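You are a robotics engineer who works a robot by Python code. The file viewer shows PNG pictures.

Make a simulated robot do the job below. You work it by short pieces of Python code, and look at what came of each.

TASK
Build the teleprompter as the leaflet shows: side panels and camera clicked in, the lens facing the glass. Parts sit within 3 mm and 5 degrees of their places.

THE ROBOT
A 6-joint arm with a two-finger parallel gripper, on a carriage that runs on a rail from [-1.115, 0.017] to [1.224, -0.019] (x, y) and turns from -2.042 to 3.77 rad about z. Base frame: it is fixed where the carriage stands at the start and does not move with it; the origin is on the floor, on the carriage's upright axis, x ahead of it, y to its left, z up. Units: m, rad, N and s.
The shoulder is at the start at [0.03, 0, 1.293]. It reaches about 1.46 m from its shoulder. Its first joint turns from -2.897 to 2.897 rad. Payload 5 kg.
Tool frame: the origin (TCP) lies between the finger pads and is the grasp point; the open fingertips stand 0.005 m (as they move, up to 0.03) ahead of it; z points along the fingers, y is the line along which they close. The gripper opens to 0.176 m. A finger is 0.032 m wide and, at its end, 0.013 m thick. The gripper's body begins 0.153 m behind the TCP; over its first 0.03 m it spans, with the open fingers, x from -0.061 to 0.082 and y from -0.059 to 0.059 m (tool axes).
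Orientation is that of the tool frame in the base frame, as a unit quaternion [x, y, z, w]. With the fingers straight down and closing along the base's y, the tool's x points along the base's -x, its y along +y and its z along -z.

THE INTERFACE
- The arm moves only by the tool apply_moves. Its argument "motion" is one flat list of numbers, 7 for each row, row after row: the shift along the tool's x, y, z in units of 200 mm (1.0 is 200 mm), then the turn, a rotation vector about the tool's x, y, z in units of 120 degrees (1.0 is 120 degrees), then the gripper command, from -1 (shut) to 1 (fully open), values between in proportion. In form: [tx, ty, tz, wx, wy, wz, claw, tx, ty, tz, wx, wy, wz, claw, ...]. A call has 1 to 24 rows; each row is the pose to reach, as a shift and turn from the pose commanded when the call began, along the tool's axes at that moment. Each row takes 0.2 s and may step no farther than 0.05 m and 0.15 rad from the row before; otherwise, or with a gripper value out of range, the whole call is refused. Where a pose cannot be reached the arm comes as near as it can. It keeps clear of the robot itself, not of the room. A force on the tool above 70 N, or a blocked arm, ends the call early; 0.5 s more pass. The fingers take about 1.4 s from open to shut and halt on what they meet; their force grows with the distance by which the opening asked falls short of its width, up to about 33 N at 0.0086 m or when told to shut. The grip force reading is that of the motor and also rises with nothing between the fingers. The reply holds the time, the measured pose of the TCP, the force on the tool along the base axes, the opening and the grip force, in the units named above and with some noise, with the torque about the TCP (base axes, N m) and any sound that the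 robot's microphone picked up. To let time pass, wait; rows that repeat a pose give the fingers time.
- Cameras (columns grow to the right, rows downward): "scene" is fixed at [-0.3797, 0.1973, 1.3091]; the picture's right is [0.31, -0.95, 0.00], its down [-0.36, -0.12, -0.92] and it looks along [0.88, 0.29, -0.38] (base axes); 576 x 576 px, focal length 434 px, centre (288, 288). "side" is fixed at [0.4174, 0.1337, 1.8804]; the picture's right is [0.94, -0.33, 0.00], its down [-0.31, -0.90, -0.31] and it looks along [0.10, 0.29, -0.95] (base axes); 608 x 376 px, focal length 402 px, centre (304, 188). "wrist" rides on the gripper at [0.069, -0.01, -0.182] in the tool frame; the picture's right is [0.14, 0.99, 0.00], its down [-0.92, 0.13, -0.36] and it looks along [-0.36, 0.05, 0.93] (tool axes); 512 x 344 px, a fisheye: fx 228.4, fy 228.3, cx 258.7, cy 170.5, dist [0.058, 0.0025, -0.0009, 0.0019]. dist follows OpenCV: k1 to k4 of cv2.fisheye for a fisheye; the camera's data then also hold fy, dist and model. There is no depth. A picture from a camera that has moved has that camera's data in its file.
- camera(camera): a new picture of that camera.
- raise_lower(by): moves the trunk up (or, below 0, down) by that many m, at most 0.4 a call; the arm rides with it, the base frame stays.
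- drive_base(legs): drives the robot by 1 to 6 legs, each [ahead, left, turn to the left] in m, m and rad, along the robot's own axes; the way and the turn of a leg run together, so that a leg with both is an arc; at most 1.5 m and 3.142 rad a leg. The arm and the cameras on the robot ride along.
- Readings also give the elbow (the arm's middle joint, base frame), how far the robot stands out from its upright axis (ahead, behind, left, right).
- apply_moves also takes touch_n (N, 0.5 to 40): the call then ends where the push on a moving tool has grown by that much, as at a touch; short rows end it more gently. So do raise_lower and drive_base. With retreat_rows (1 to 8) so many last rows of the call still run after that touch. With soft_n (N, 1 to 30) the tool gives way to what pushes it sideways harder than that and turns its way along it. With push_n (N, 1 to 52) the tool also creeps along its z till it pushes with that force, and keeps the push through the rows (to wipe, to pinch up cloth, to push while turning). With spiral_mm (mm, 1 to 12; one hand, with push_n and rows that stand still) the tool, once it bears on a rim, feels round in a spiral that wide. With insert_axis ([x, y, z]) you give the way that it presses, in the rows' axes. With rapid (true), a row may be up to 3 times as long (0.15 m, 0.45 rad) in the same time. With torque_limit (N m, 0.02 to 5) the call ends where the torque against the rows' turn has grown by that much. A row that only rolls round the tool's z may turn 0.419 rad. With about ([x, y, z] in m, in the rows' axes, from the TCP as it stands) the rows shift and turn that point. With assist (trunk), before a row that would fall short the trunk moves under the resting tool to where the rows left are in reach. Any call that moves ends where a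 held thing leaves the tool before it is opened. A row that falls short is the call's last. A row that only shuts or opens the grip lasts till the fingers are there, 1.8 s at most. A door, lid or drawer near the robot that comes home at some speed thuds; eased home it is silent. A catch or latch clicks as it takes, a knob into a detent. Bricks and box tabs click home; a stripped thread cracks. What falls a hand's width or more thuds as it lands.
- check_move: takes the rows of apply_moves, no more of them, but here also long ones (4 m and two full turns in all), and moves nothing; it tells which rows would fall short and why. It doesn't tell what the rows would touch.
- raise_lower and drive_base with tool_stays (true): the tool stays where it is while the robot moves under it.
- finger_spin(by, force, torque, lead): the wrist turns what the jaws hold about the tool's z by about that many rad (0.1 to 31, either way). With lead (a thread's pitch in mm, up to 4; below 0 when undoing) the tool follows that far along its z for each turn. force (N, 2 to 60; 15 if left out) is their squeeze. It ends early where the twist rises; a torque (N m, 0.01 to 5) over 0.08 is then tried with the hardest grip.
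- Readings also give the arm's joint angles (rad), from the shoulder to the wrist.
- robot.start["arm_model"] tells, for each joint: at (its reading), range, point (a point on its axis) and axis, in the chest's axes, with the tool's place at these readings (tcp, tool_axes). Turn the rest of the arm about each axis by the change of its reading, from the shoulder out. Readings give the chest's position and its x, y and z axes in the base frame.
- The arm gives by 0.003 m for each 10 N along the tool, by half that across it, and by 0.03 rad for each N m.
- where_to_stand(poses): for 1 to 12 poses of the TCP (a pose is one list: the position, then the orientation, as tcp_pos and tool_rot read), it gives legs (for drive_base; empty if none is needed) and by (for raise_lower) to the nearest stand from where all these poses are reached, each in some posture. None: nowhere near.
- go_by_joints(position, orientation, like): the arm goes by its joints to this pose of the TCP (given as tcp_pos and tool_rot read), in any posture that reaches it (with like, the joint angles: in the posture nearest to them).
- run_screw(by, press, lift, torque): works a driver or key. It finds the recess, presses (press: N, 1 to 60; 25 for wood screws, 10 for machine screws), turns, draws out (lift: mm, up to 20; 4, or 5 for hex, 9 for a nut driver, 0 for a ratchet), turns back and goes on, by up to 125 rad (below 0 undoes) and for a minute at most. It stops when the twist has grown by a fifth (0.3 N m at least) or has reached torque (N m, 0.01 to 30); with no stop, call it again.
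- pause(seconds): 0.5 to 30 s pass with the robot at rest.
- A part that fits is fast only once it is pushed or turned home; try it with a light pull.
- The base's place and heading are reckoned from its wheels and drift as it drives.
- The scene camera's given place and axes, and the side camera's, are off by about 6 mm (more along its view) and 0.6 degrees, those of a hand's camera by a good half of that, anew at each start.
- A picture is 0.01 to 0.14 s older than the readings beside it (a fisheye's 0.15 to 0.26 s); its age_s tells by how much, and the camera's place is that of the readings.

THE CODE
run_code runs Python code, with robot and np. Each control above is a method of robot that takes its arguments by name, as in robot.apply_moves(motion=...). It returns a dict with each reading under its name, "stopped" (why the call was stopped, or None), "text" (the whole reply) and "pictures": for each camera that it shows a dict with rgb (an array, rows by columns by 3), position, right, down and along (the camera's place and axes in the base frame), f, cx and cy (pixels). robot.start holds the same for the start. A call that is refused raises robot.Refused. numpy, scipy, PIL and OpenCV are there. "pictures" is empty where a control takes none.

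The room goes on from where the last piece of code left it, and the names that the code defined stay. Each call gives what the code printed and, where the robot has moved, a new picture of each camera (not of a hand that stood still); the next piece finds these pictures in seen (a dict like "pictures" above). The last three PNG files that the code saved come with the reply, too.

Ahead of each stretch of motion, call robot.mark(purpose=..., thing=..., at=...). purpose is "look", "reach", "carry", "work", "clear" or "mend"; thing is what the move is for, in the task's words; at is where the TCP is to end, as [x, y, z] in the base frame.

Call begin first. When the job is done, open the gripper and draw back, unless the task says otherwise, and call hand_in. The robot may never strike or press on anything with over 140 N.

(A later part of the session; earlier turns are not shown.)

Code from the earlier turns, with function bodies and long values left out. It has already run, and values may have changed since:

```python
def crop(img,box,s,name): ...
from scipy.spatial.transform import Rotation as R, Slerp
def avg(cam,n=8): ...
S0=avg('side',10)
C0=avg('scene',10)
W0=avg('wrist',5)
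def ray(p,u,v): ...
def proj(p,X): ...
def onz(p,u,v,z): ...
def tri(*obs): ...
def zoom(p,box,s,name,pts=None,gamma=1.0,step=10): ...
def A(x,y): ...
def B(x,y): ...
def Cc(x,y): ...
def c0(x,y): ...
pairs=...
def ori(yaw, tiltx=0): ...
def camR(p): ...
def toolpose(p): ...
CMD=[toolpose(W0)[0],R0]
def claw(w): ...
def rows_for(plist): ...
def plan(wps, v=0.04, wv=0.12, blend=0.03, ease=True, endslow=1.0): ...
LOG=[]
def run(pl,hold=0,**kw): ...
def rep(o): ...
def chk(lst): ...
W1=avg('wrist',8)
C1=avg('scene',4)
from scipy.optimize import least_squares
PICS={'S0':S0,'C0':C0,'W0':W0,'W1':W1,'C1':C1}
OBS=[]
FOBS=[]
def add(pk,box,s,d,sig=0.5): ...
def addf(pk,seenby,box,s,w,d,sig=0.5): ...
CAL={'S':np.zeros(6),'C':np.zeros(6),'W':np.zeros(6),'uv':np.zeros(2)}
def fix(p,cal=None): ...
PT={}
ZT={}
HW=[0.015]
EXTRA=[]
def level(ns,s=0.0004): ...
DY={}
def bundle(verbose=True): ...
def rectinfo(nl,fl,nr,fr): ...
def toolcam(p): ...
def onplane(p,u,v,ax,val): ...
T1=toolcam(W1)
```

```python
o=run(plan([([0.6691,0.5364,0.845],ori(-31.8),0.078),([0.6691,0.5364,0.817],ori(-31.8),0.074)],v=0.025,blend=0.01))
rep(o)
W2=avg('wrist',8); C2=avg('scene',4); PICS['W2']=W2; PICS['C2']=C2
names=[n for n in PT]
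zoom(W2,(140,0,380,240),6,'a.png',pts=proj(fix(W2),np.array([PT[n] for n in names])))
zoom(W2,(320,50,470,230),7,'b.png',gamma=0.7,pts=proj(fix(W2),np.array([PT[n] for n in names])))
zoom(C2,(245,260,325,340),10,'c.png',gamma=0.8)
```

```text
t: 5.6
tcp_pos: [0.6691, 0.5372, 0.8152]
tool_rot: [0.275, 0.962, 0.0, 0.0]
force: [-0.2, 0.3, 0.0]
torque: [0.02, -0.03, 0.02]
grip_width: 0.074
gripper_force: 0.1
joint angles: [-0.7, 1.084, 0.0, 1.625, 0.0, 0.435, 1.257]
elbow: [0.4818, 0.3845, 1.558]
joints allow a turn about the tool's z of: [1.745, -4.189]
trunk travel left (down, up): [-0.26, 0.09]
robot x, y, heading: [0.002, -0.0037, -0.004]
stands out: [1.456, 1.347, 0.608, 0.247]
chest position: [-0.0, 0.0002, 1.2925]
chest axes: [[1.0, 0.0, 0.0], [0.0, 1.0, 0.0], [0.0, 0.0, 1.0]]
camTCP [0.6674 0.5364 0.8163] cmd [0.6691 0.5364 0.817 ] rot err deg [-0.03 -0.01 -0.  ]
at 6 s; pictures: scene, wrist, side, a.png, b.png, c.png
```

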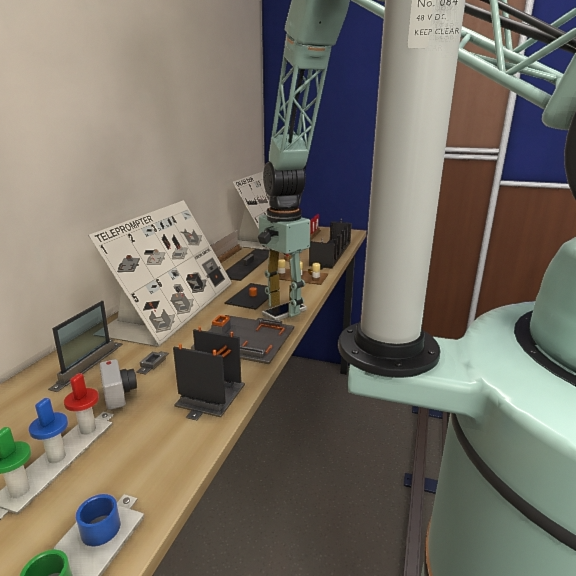

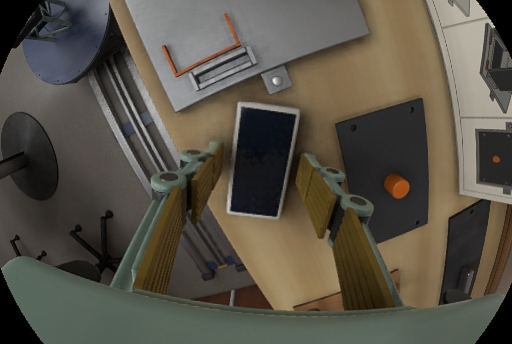

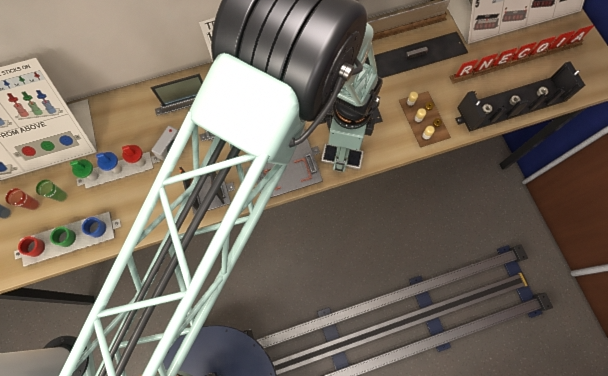

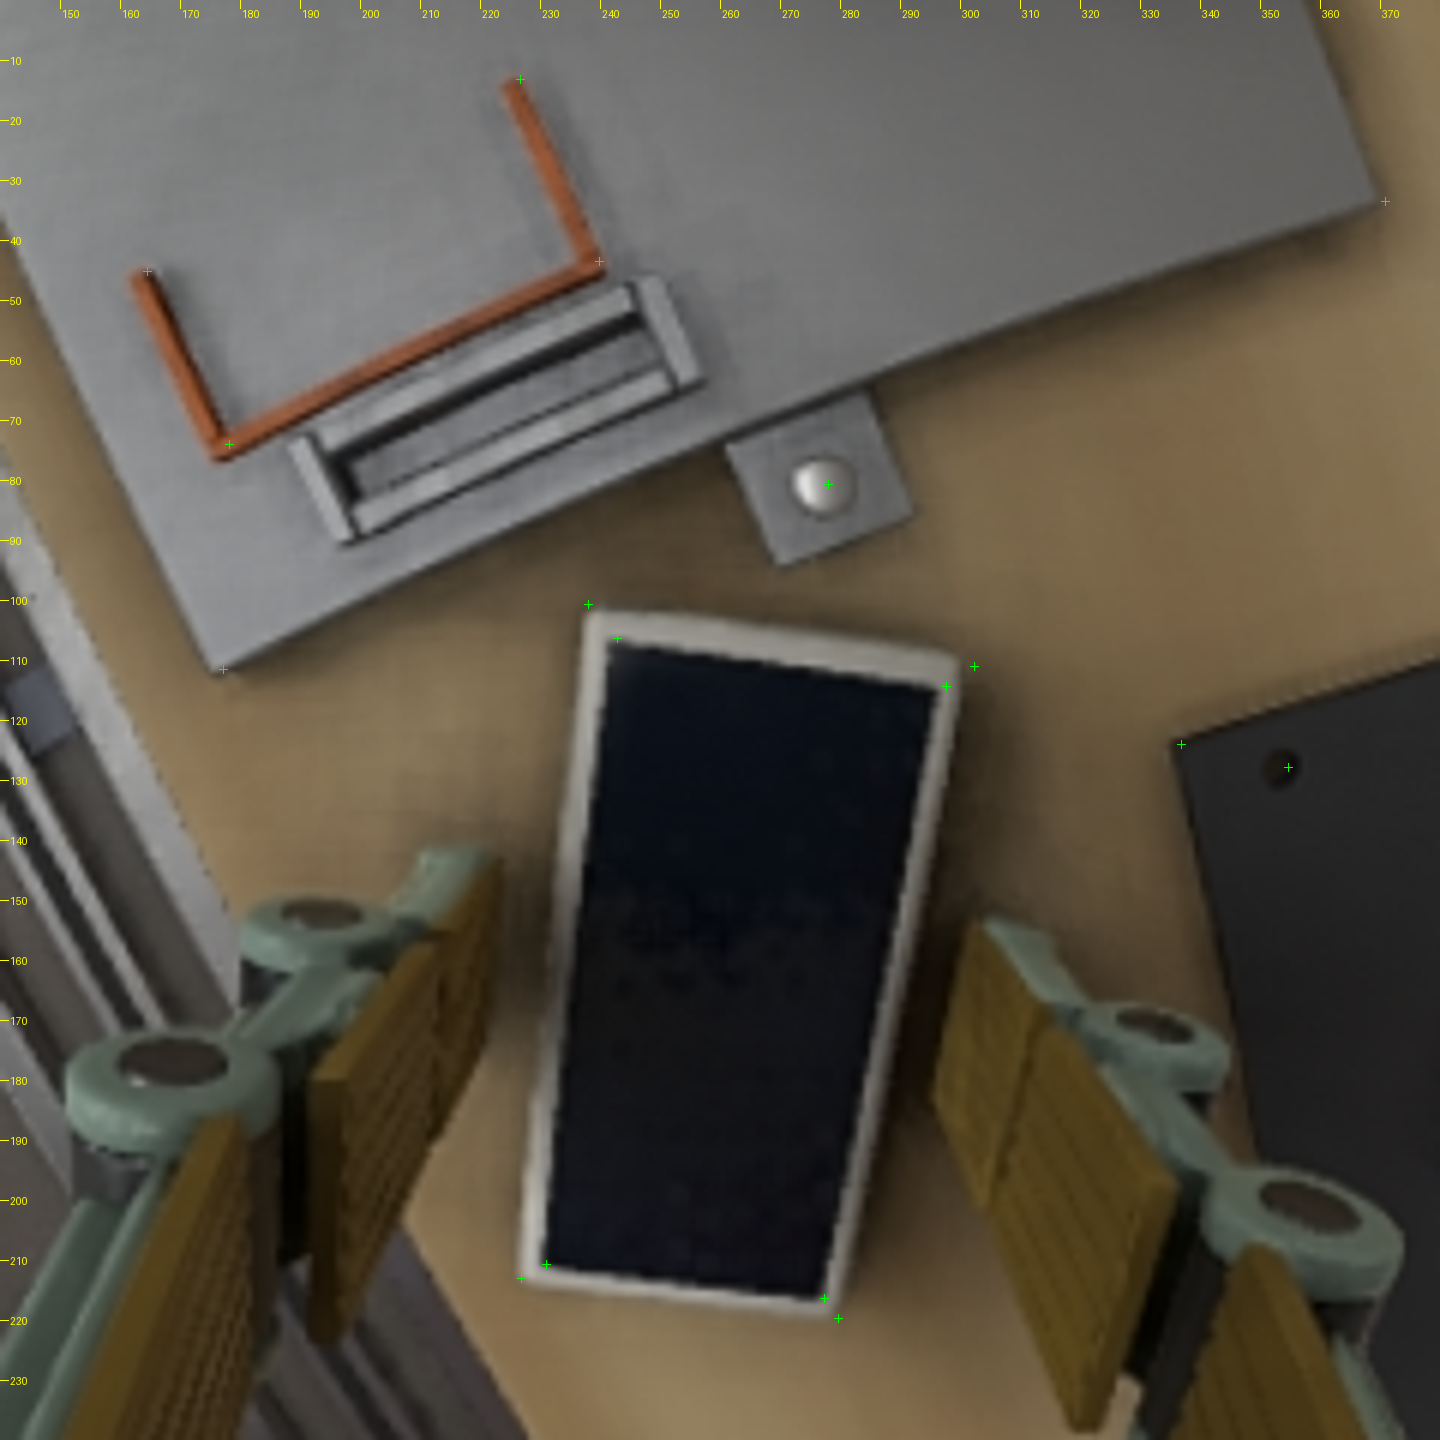

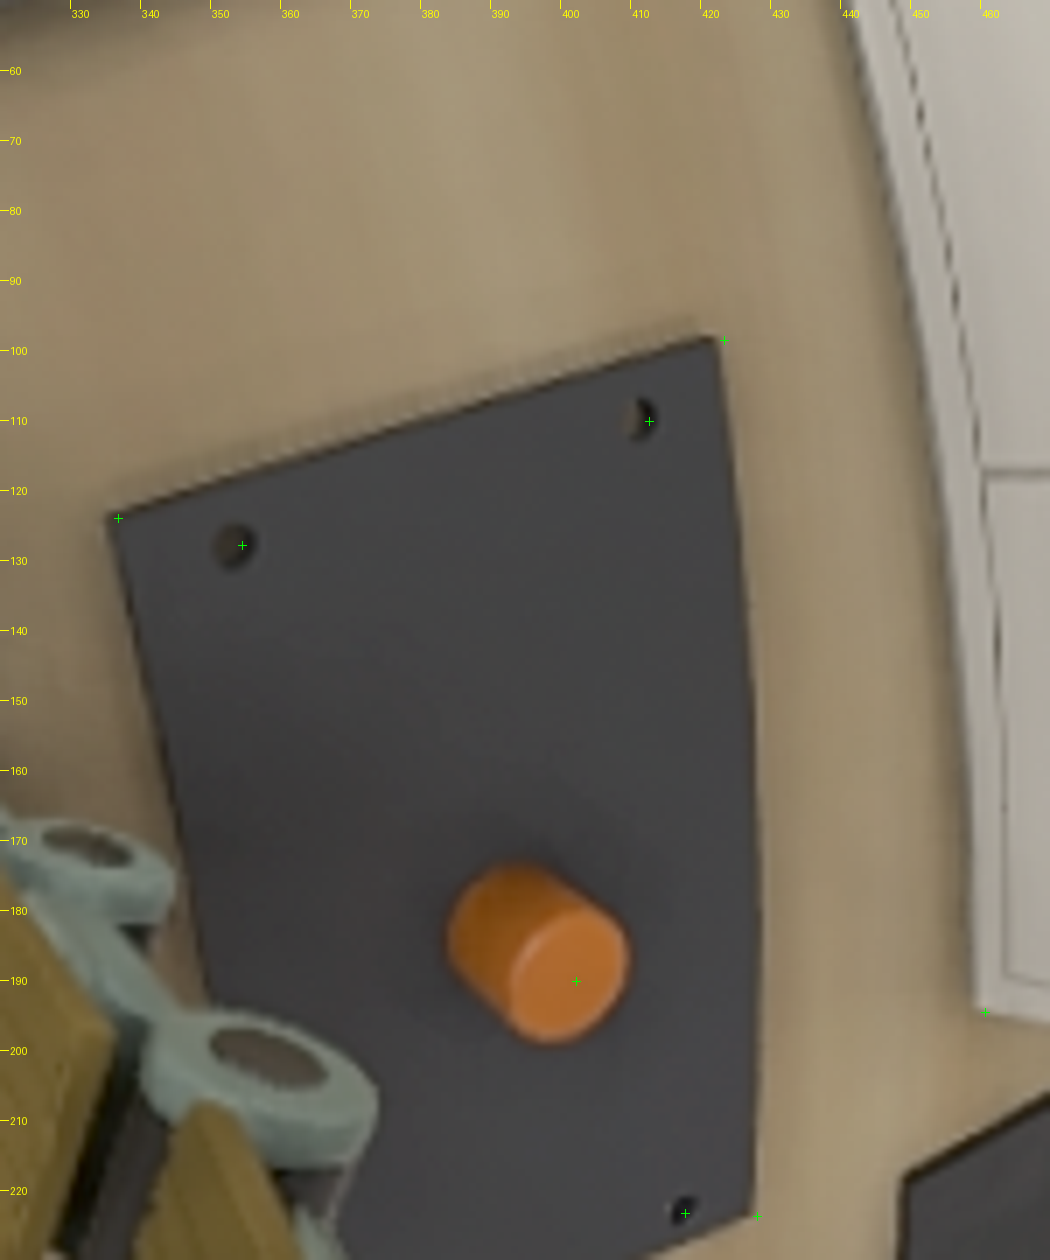

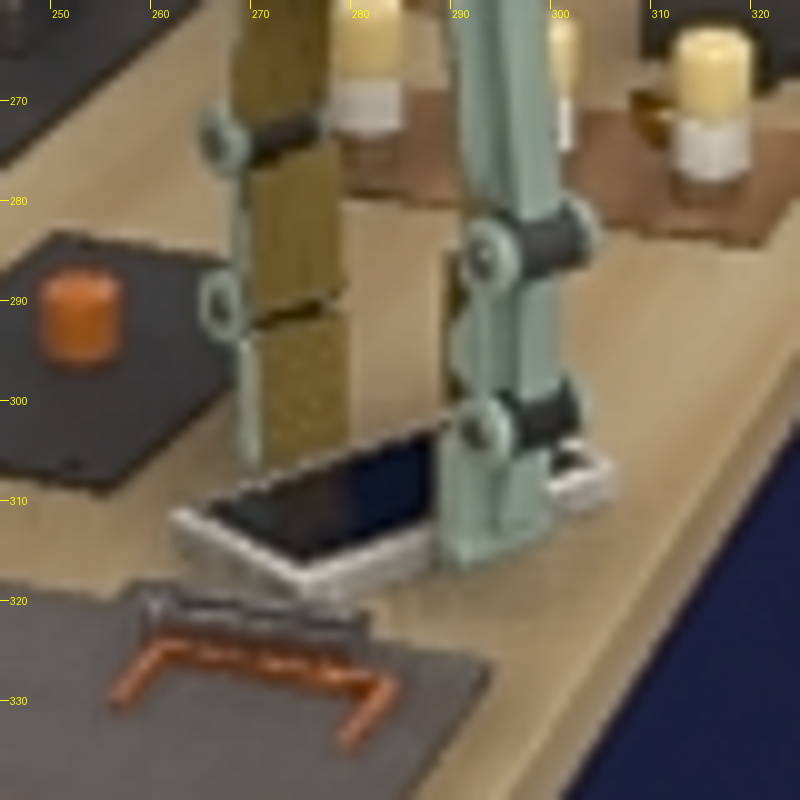

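```python
def settle(p,cmd,tcp):
    # replace the noisy place by the mean of commanded (double weight), read and picture place
    tp,tr=toolpose(p); m=(2*np.asarray(cmd)+np.asarray(tcp)+tp)/4
    p['position']=p['position']+(m-tp); p['cmd']=np.array(cmd); return p
settle(W0,[0.6851,0.0083,1.1114],[0.6836,0.0078,1.1122]); settle(W1,[0.675,0.541,0.88],[0.6747,0.5407,0.8799]); settle(W2,CMD[0],o['tcp_pos'])
add('W2',(140,0),6,{'base near-right':(213,675),'base far-right':(1381,203),'base screwR':(823,486),'trayR near tip':(140,274),'trayR far tip':(512,83),'trayR near':(222,447),'trayR far':(593,265),
 'phone nr':(519,1280),'phone fr':(833,1320),'scr nl':(610,640),'scr fl':(941,688),'scr nr':(541,1267),'scr fr':(819,1301)},0.35)
add('W2',(320,50),7,{'lid nl':(106,516),'lid fl':(716,335),'lid fr':(755,1215),'lid knob':(568,976),'hole nl':(234,546),'hole fl':(641,419),'hole fr':(681,1210),'leaf br':(976,1010)},0.35)
addf('W2','W2',(140,0),6,0.074,{(1,-1):(502,858),(-1,-1):(491,1040),(1,1):(975,921),(-1,1):(933,1098)})
def bundle(verbose=True):
    from collections import Counter
    cnt=Counter(o[0] for o in OBS); names=[n for n in cnt if cnt[n]>=2]
    ws=sorted(set(f[2] for f in FOBS)); nw=len(ws); wk=[k for k in PICS if k[0]=='W']; nk=len(wk); n0=19+2*nw; n1=n0+3*nk
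    X0=[PT[n] if n in PT else tri(*[(fix(PICS[o[1]]),o[2],o[3]) for o in OBS if o[0]==n])[0] for n in names]
    x0=np.r_[CAL['S'],CAL['C'],CAL['W'],HW[0],[ZT.get(w,0.02) for w in ws],[DY.get(w,0.0) for w in ws],np.ravel([PICS[k].get('off',np.zeros(3)) for k in wk]),np.ravel(X0)]
    idx={n:i for i,n in enumerate(names)}; ob=[o for o in OBS if o[0] in idx]
    grp={k:[i for i,o in enumerate(ob) if o[1]==k] for k in PICS}
    UV=np.array([[o[2],o[3]] for o in ob]); SG=np.array([o[4] for o in ob]); PI=np.array([idx[o[0]] for o in ob])
    TP={k:toolpose(PICS[k]) for k in wk}; cache={}
    def res(x,full=False):
        cal={'S':x[:6],'C':x[6:12],'W':x[12:18]}; hw=x[18]; zt=dict(zip(ws,x[19:19+nw])); dy=dict(zip(ws,x[19+nw:n0])); off=dict(zip(wk,x[n0:n1].reshape(-1,3))); X=x[n1:].reshape(-1,3)
        key=x[:n1].tobytes()
        if key not in cache:
            if len(cache)>300: cache.clear()
            F={k:fix(p,cal) for k,p in PICS.items()}
            for k in wk: F[k]['position']=F[k]['position']+off[k]
            cache[key]=(F,np.array([proj(F[sb],TP[pk][0]+off[pk]+TP[pk][1].apply([sx*hw,sy*(w/2+dy[w]),zt[w]]))-[u,v] for pk,sb,w,sx,sy,u,v,sg in FOBS]))
        F,ef=cache[key]; e=np.zeros((len(ob),2))
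        for k,g in grp.items():
            if g: e[g]=proj(F[k],X[PI[g]])-UV[g]
        if full: return e,ef
        pr=np.r_[x[:3]/[.005,.005,.009],x[3:6]/0.009,x[6:9]/[.005,.005,.009],x[9:12]/0.009,x[12:15]/[.003,.003,.005],x[15:18]/0.005,(hw-0.0155)/0.001,(zt[0.176]-0.005)/0.0015,x[19+nw:n0]/0.003,x[n0:n1]/0.0004]
        ex=[f(lambda n:X[idx[n]]) for f in EXTRA]
        return np.r_[(e/SG[:,None]).ravel(),(ef/np.array([f[7] for f in FOBS])[:,None]).ravel(),pr,np.concatenate([np.atleast_1d(a) for a in ex]) if ex else []]
    s=least_squares(res,x0,loss='soft_l1',f_scale=1.5,x_scale=0.001,max_nfev=25); x=s.x
    CAL['S'],CAL['C'],CAL['W']=x[:6],x[6:12],x[12:18]; HW[0]=x[18]; ZT.update(zip(ws,x[19:19+nw])); DY.update(zip(ws,x[19+nw:n0]))
    for k,d in zip(wk,x[n0:n1].reshape(-1,3)): PICS[k]['off']=d
    for n,X in zip(names,x[n1:].reshape(-1,3)): PT[n]=X
    e,ef=res(x,True); cov=np.linalg.inv(s.jac.T@s.jac); sd=np.sqrt(np.diag(cov))
    for k in 'SCW': print(k,(CAL[k][:3]*1000).round(1),np.degrees(CAL[k][3:]).round(2))
    print('W sd',(sd[12:15]*1000).round(1),np.degrees(sd[15:18]).round(2),'off',{k:(PICS[k]['off']*1000).round(1).tolist() for k in wk})
    print('hw',round(HW[0],4),'zt',{k:round(float(v),4) for k,v in ZT.items()},'dy',{k:round(float(v),4) for k,v in DY.items()},'rms',{k:round(float(np.sqrt((e[g]**2).mean())),2) for k,g in grp.items() if g})
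    print('finger rms',np.sqrt((ef**2).mean()).round(2))
    print('bad',[(o[0],o[1],ee.round(1).tolist()) for o,ee in zip(ob,e) if np.linalg.norm(ee)>2.2*o[4]])
    for i,n in enumerate(names):
        if verbose is True or (verbose and any(n.startswith(a) for a in verbose)): print(n,PT[n].round(4),(sd[n1+3*i:n1+3+3*i]*1000).round(1))
def fx(p):
    q=fix(p); q['position']=q['position']+p.get('off',0); return q
bundle(['scr','tray','base','lid','phone'])
rectinfo('scr nl','scr fl','scr nr','scr fr'); rectinfo('trayL near','trayL far','trayR near','trayR far'); rectinfo('base near-left','base far-left','base near-right','base far-right'); rectinfo('lid nl','lid fl','lid nr','lid fr')
```

```text
S [-2.1 -1.9 -6.8] [ 0.22 -0.3   0.06]
C [ 3.2 -1.3  2.8] [-0.07  0.52 -0.12]
W [-1.4 -3.8  0.8] [ 0.24 -0.14 -0.18]
W sd [0.3 0.7 2.1] [0.15 0.07 0.08] off {'W0': [0.0, 0.0, -0.0], 'W1': [0.2, -0.2, -0.1], 'W2': [-0.2, 0.2, 0.0]}
hw 0.0156 zt {0.085: 0.0277, 0.176: 0.0049, 0.074: 0.0283} dy {0.085: 0.0027, 0.176: 0.0002, 0.074: 0.0005} rms {'S0': 0.27, 'C0': 0.26, 'W0': 0.27, 'W1': 0.17, 'W2': 0.15}
finger rms 0.32
bad []
base near-left [0.4069 0.4852 0.7842] [1.3 1.2 2.1]
base near-right [0.5891 0.4828 0.7843] [0.8 0.6 2.1]
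base far-right [0.5921 0.6815 0.7843] [0.8 0.8 2.1]
lid knob [0.7493 0.6629 0.8029] [1.2 0.9 2.5]
lid nl [0.662  0.6184 0.7816] [0.7 0.6 2.2]
lid fl [0.6711 0.7221 0.7816] [0.8 1.  2.2]
lid fr [0.8385 0.7085 0.7817] [1.2 0.9 2.2]
lid nr [0.8291 0.6049 0.7817] [1.4 1.4 2.2]
phone fl [0.6367 0.5904 0.7885] [3.2 2.5 4. ]
phone nl [0.605  0.5411 0.7921] [3.1 2.3 3.9]
phone nr [0.7038 0.4812 0.7904] [1.1 0.9 2.8]
phone fr [0.7329 0.5291 0.7917] [1.5 0.6 3. ]
base screwR [0.6032 0.5813 0.781 ] [0.7 0.5 2.4]
trayR near tip [0.5288 0.5021 0.7896] [0.8 0.5 2. ]
trayR far tip [0.5296 0.5641 0.7895] [0.8 0.5 2. ]
trayR near [0.5592 0.5021 0.7896] [0.8 0.5 2. ]
trayR far [0.5599 0.5634 0.7898] [0.8 0.5 2. ]
scr nl [0.6114 0.5429 0.7914] [0.7 0.5 2.1]
scr fl [0.6375 0.5852 0.7912] [0.7 0.5 2.1]
scr nr [0.7024 0.4867 0.7915] [0.7 0.6 2.1]
scr fr [0.7283 0.5283 0.7913] [0.8 0.5 2.1]
base far-left [0.4097 0.6854 0.7843] [1.4 1.9 2.1]
base screwL [0.3955 0.5836 0.7812] [1.4 1.7 2.4]
trayL near [0.4369 0.5046 0.7895] [1.3 1.1 2. ]
trayL far [0.4378 0.5657 0.7896] [1.3 1.6 2.1]
trayL near tip [0.4675 0.5026 0.7898] [1.3 1.1 2. ]
trayL far tip [0.4687 0.5652 0.7898] [1.2 1.2 2.1]
centre [0.6699 0.5358 0.7913] len 0.1071 0.0494 yaw -31.9 -31.82
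centre [0.4984 0.5339 0.7896] len 0.1222 0.0612 yaw -1.13 -0.82
centre [0.4994 0.5837 0.7843] len 0.1823 0.1995 yaw -0.99 -0.85
centre [0.7502 0.6635 0.7817] len 0.1678 0.1041 yaw -4.64 -5.11
at 6 s; pictures: none, as the robot has not moved
```

```python
r=robot.camera(camera='wrist'); print(r['text'],r['taken'],r['pictures']['wrist']['age_s'])
print(np.abs(r['pictures']['wrist']['rgb'].astype(float)-W2['rgb']).mean())
p=np.array([0.6699,0.5358,0.8125]); rr=ori(-31.85)
o=run([((CMD[0]+p)/2,rr,0.068),(p,rr,0.060),(p,rr,0.044)],hold=2)
rep(o)
W3=avg('wrist',8); C3=avg('scene',4)
zoom(W3,(140,0,380,240),6,'a.png')
zoom(C3,(245,260,325,340),10,'c.png',gamma=0.8)
```

```text
taken  0.216
0.8589453882025194
t: 6.9
tcp_pos: [0.6698, 0.5345, 0.8126]
tool_rot: [0.275, 0.962, 0.0, 0.0]
force: [-0.5, -0.6, 0.4]
mean force: [-0.25, 0.16, 0.95]
torque: [0.02, -0.02, 0.02]
grip_width: 0.0577
gripper_force: 32.1
joint angles: [-0.698, 1.089, 0.0, 1.621, 0.0, 0.431, 1.253]
elbow: [0.4879, 0.3852, 1.5537]
joints allow a turn about the tool's z of: [1.745, -4.189]
trunk travel left (down, up): [-0.26, 0.09]
robot x, y, heading: [0.002, -0.0037, -0.004]
stands out: [1.456, 1.347, 0.607, 0.247]
chest position: [-0.0, 0.0003, 1.2925]
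chest axes: [[1.0, 0.0, 0.0], [0.0, 1.0, 0.0], [0.0, 0.0, 1.0]]
camTCP [0.6698 0.5342 0.8122] cmd [0.6699 0.5358 0.8125] rot err deg [ 0.01  0.03 -0.03]
at 7 s; pictures: scene, wrist, side, a.png, c.png
```

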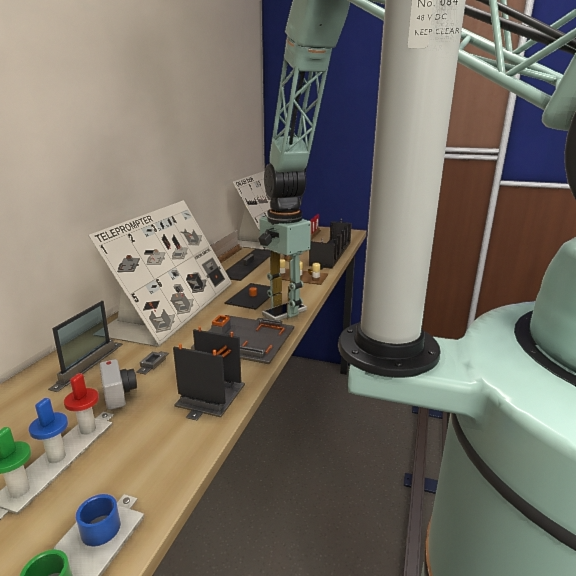

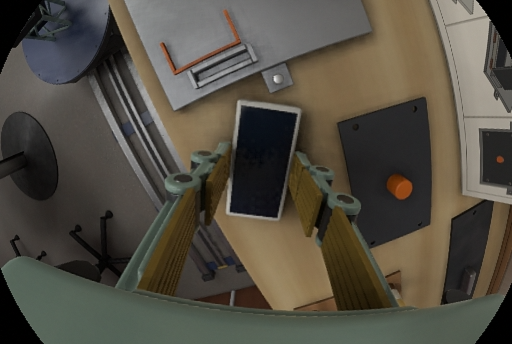

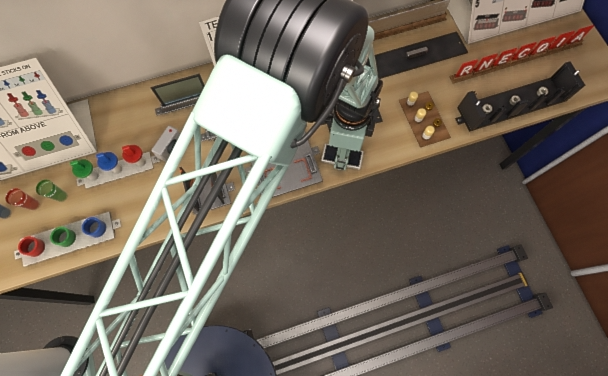

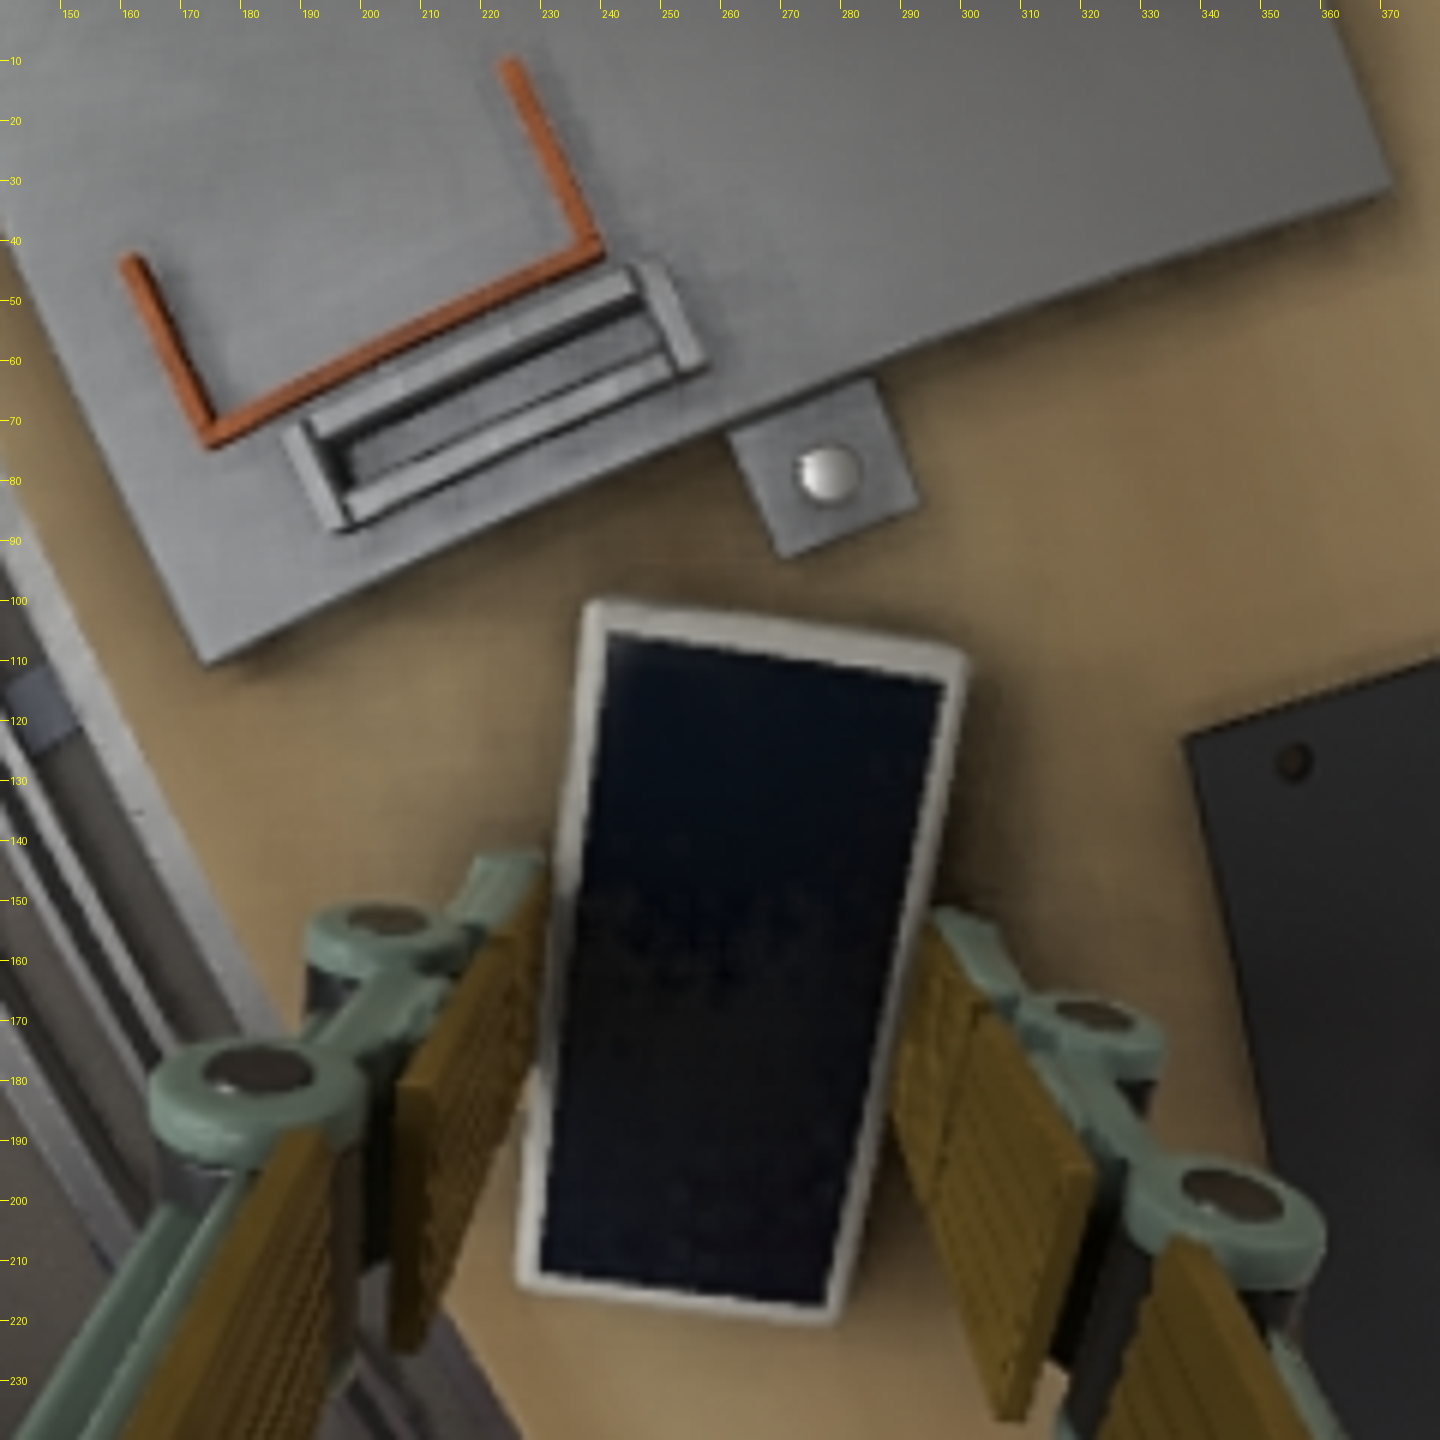

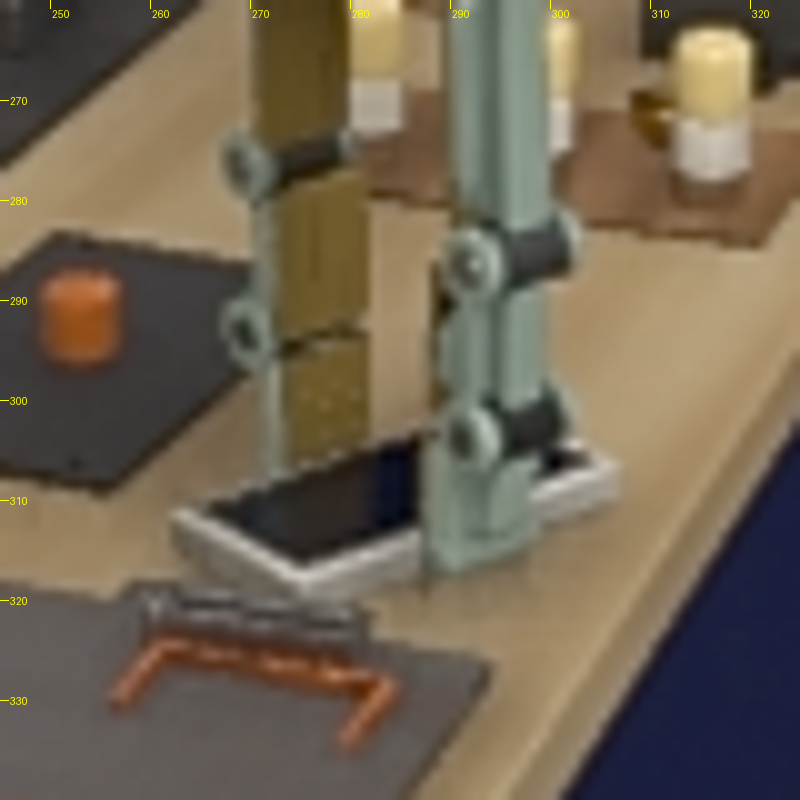

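```python
settle(W3,CMD[0],o['tcp_pos']); PICS['W3']=W3
add('W3',(140,0),6,{'base near-right':(207,665),'base far-right':(1395,187),'base screwR':(830,474),'trayR near tip':(130,257),'trayR far tip':(508,61),'trayR near':(213,434),'trayR far':(592,247),'lid nl':(1183,737),'hole nl':(1294,762)},0.35)
robot.mark(purpose='carry',thing='phone',at=[0.4984,0.5339,0.818])
o=run(plan([([0.668,0.5358,0.858],ori(-30),0.044),([0.505,0.5339,0.862],ori(-2),0.044),([0.4984,0.5339,0.830],ori(-1),0.044)],v=0.03,blend=0.025),hold=1)
rep(o)
W4=settle(avg('wrist',8),CMD[0],o['tcp_pos']); C4=avg('scene',4); PICS['W4']=W4
names=[n for n in PT]
zoom(W4,(170,40,410,280),6,'a.png',pts=proj(fx(W4),np.array([PT[n] for n in names])))
zoom(W4,(0,0,512,344),3,'b.png',step=20)
zoom(C4,(200,290,300,370),10,'c.png',gamma=0.8)
```

```text
STOPPED stopped in row 8: the held thing left the tool; the commanded pose is now the measured one
t: 8.9
tcp_pos: [0.5687, 0.5346, 0.8599]
tool_rot: [0.111, 0.994, 0.001, 0.006]
force: [-1.6, -0.2, 1.7]
torque: [0.03, -0.18, 0.02]
grip_width: 0.0444
gripper_force: 0.2
joint angles: [-0.785, 0.97, 0.0, 1.84, -0.024, 0.323, 1.031]
elbow: [0.4285, 0.3974, 1.6242]
joints allow a turn about the tool's z of: [1.92, -4.014]
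trunk travel left (down, up): [-0.26, 0.09]
robot x, y, heading: [0.0021, -0.0037, -0.004]
stands out: [1.456, 1.347, 0.605, 0.247]
chest position: [-0.0014, -0.0002, 1.2931]
chest axes: [[1.0, -0.0001, 0.001], [0.0001, 1.0, 0.0002], [-0.001, -0.0002, 1.0]]
stopped in row 8: the held thing left the tool; the commanded pose is now the measured one
camTCP [0.5688 0.5333 0.8614] cmd [0.5688 0.5333 0.8614] rot err deg [0. 0. 0.]
at 9 s; pictures: scene, wrist, side, a.png, b.png, c.png
```

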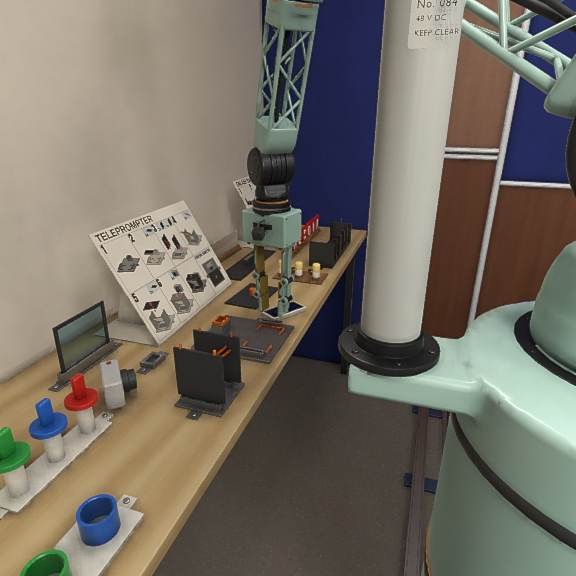

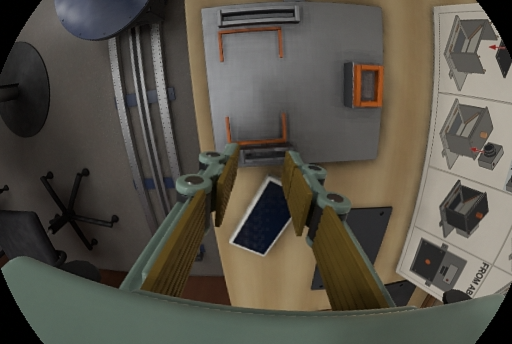

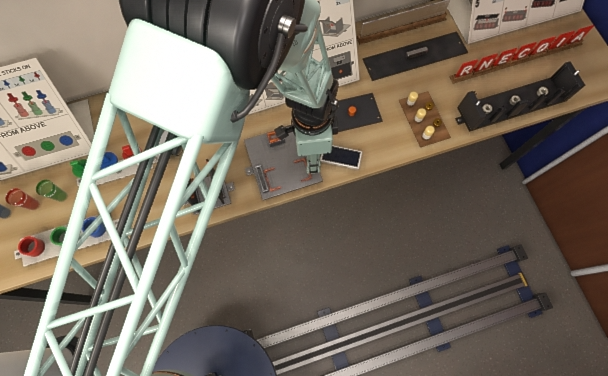

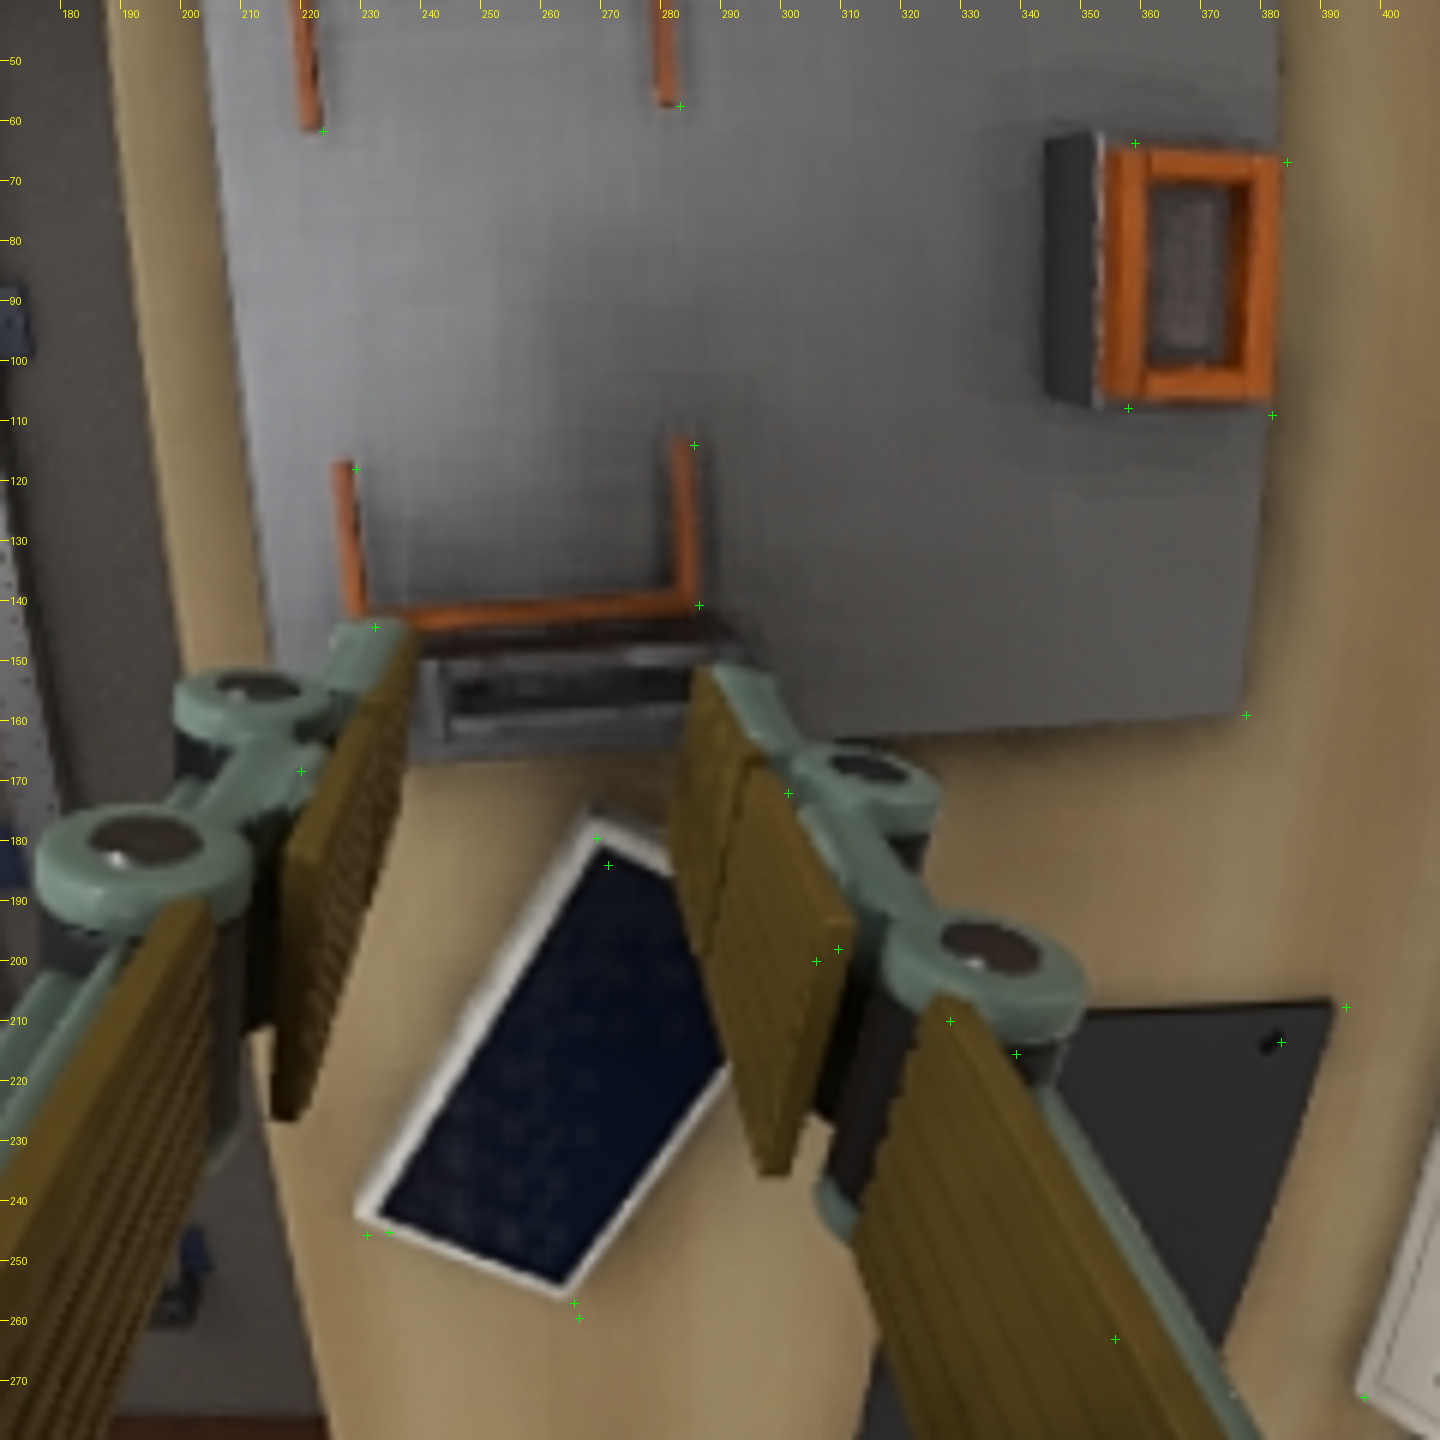

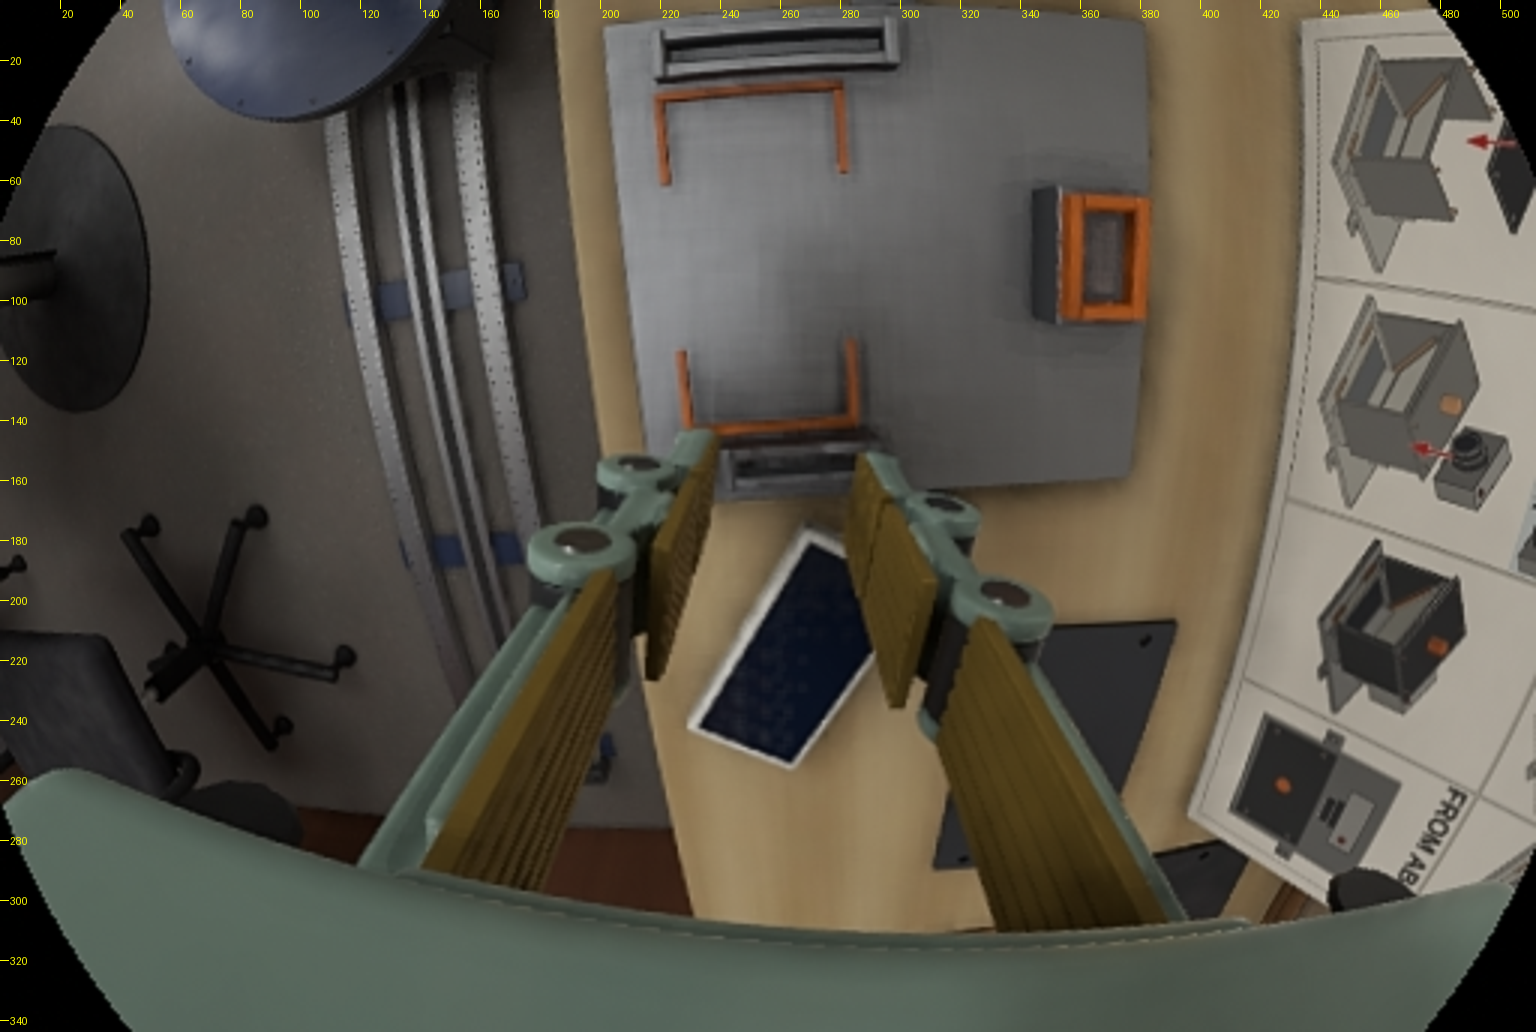

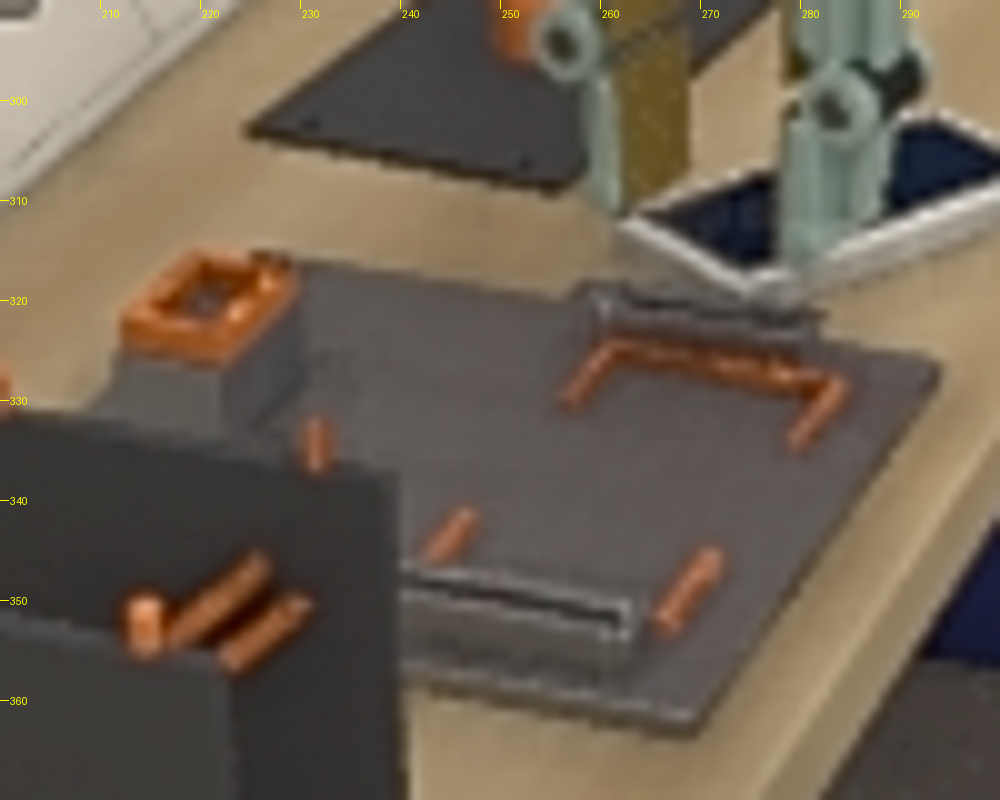

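```python
zoom(W3,(185,130,345,240),9,'a.png',gamma=0.6)
zoom(C3,(270,285,312,325),22,'b.png',gamma=0.7,step=5)
zoom(W4,(185,130,345,240),9,'c.png',gamma=0.6)
print(LOG[-2]['text'])
```

```text
t: 6.9
tcp_pos: [0.6698, 0.5345, 0.8126]
tool_rot: [0.275, 0.962, 0.0, 0.0]
force: [-0.5, -0.6, 0.4]
mean force: [-0.25, 0.16, 0.95]
torque: [0.02, -0.02, 0.02]
grip_width: 0.0577
gripper_force: 32.1
joint angles: [-0.698, 1.089, 0.0, 1.621, 0.0, 0.431, 1.253]
elbow: [0.4879, 0.3852, 1.5537]
joints allow a turn about the tool's z of: [1.745, -4.189]
trunk travel left (down, up): [-0.26, 0.09]
robot x, y, heading: [0.002, -0.0037, -0.004]
stands out: [1.456, 1.347, 0.607, 0.247]
chest position: [-0.0, 0.0003, 1.2925]
chest axes: [[1.0, 0.0, 0.0], [0.0, 1.0, 0.0], [0.0, 0.0, 1.0]]
at 9 s; pictures: a.png, b.png, c.png
```

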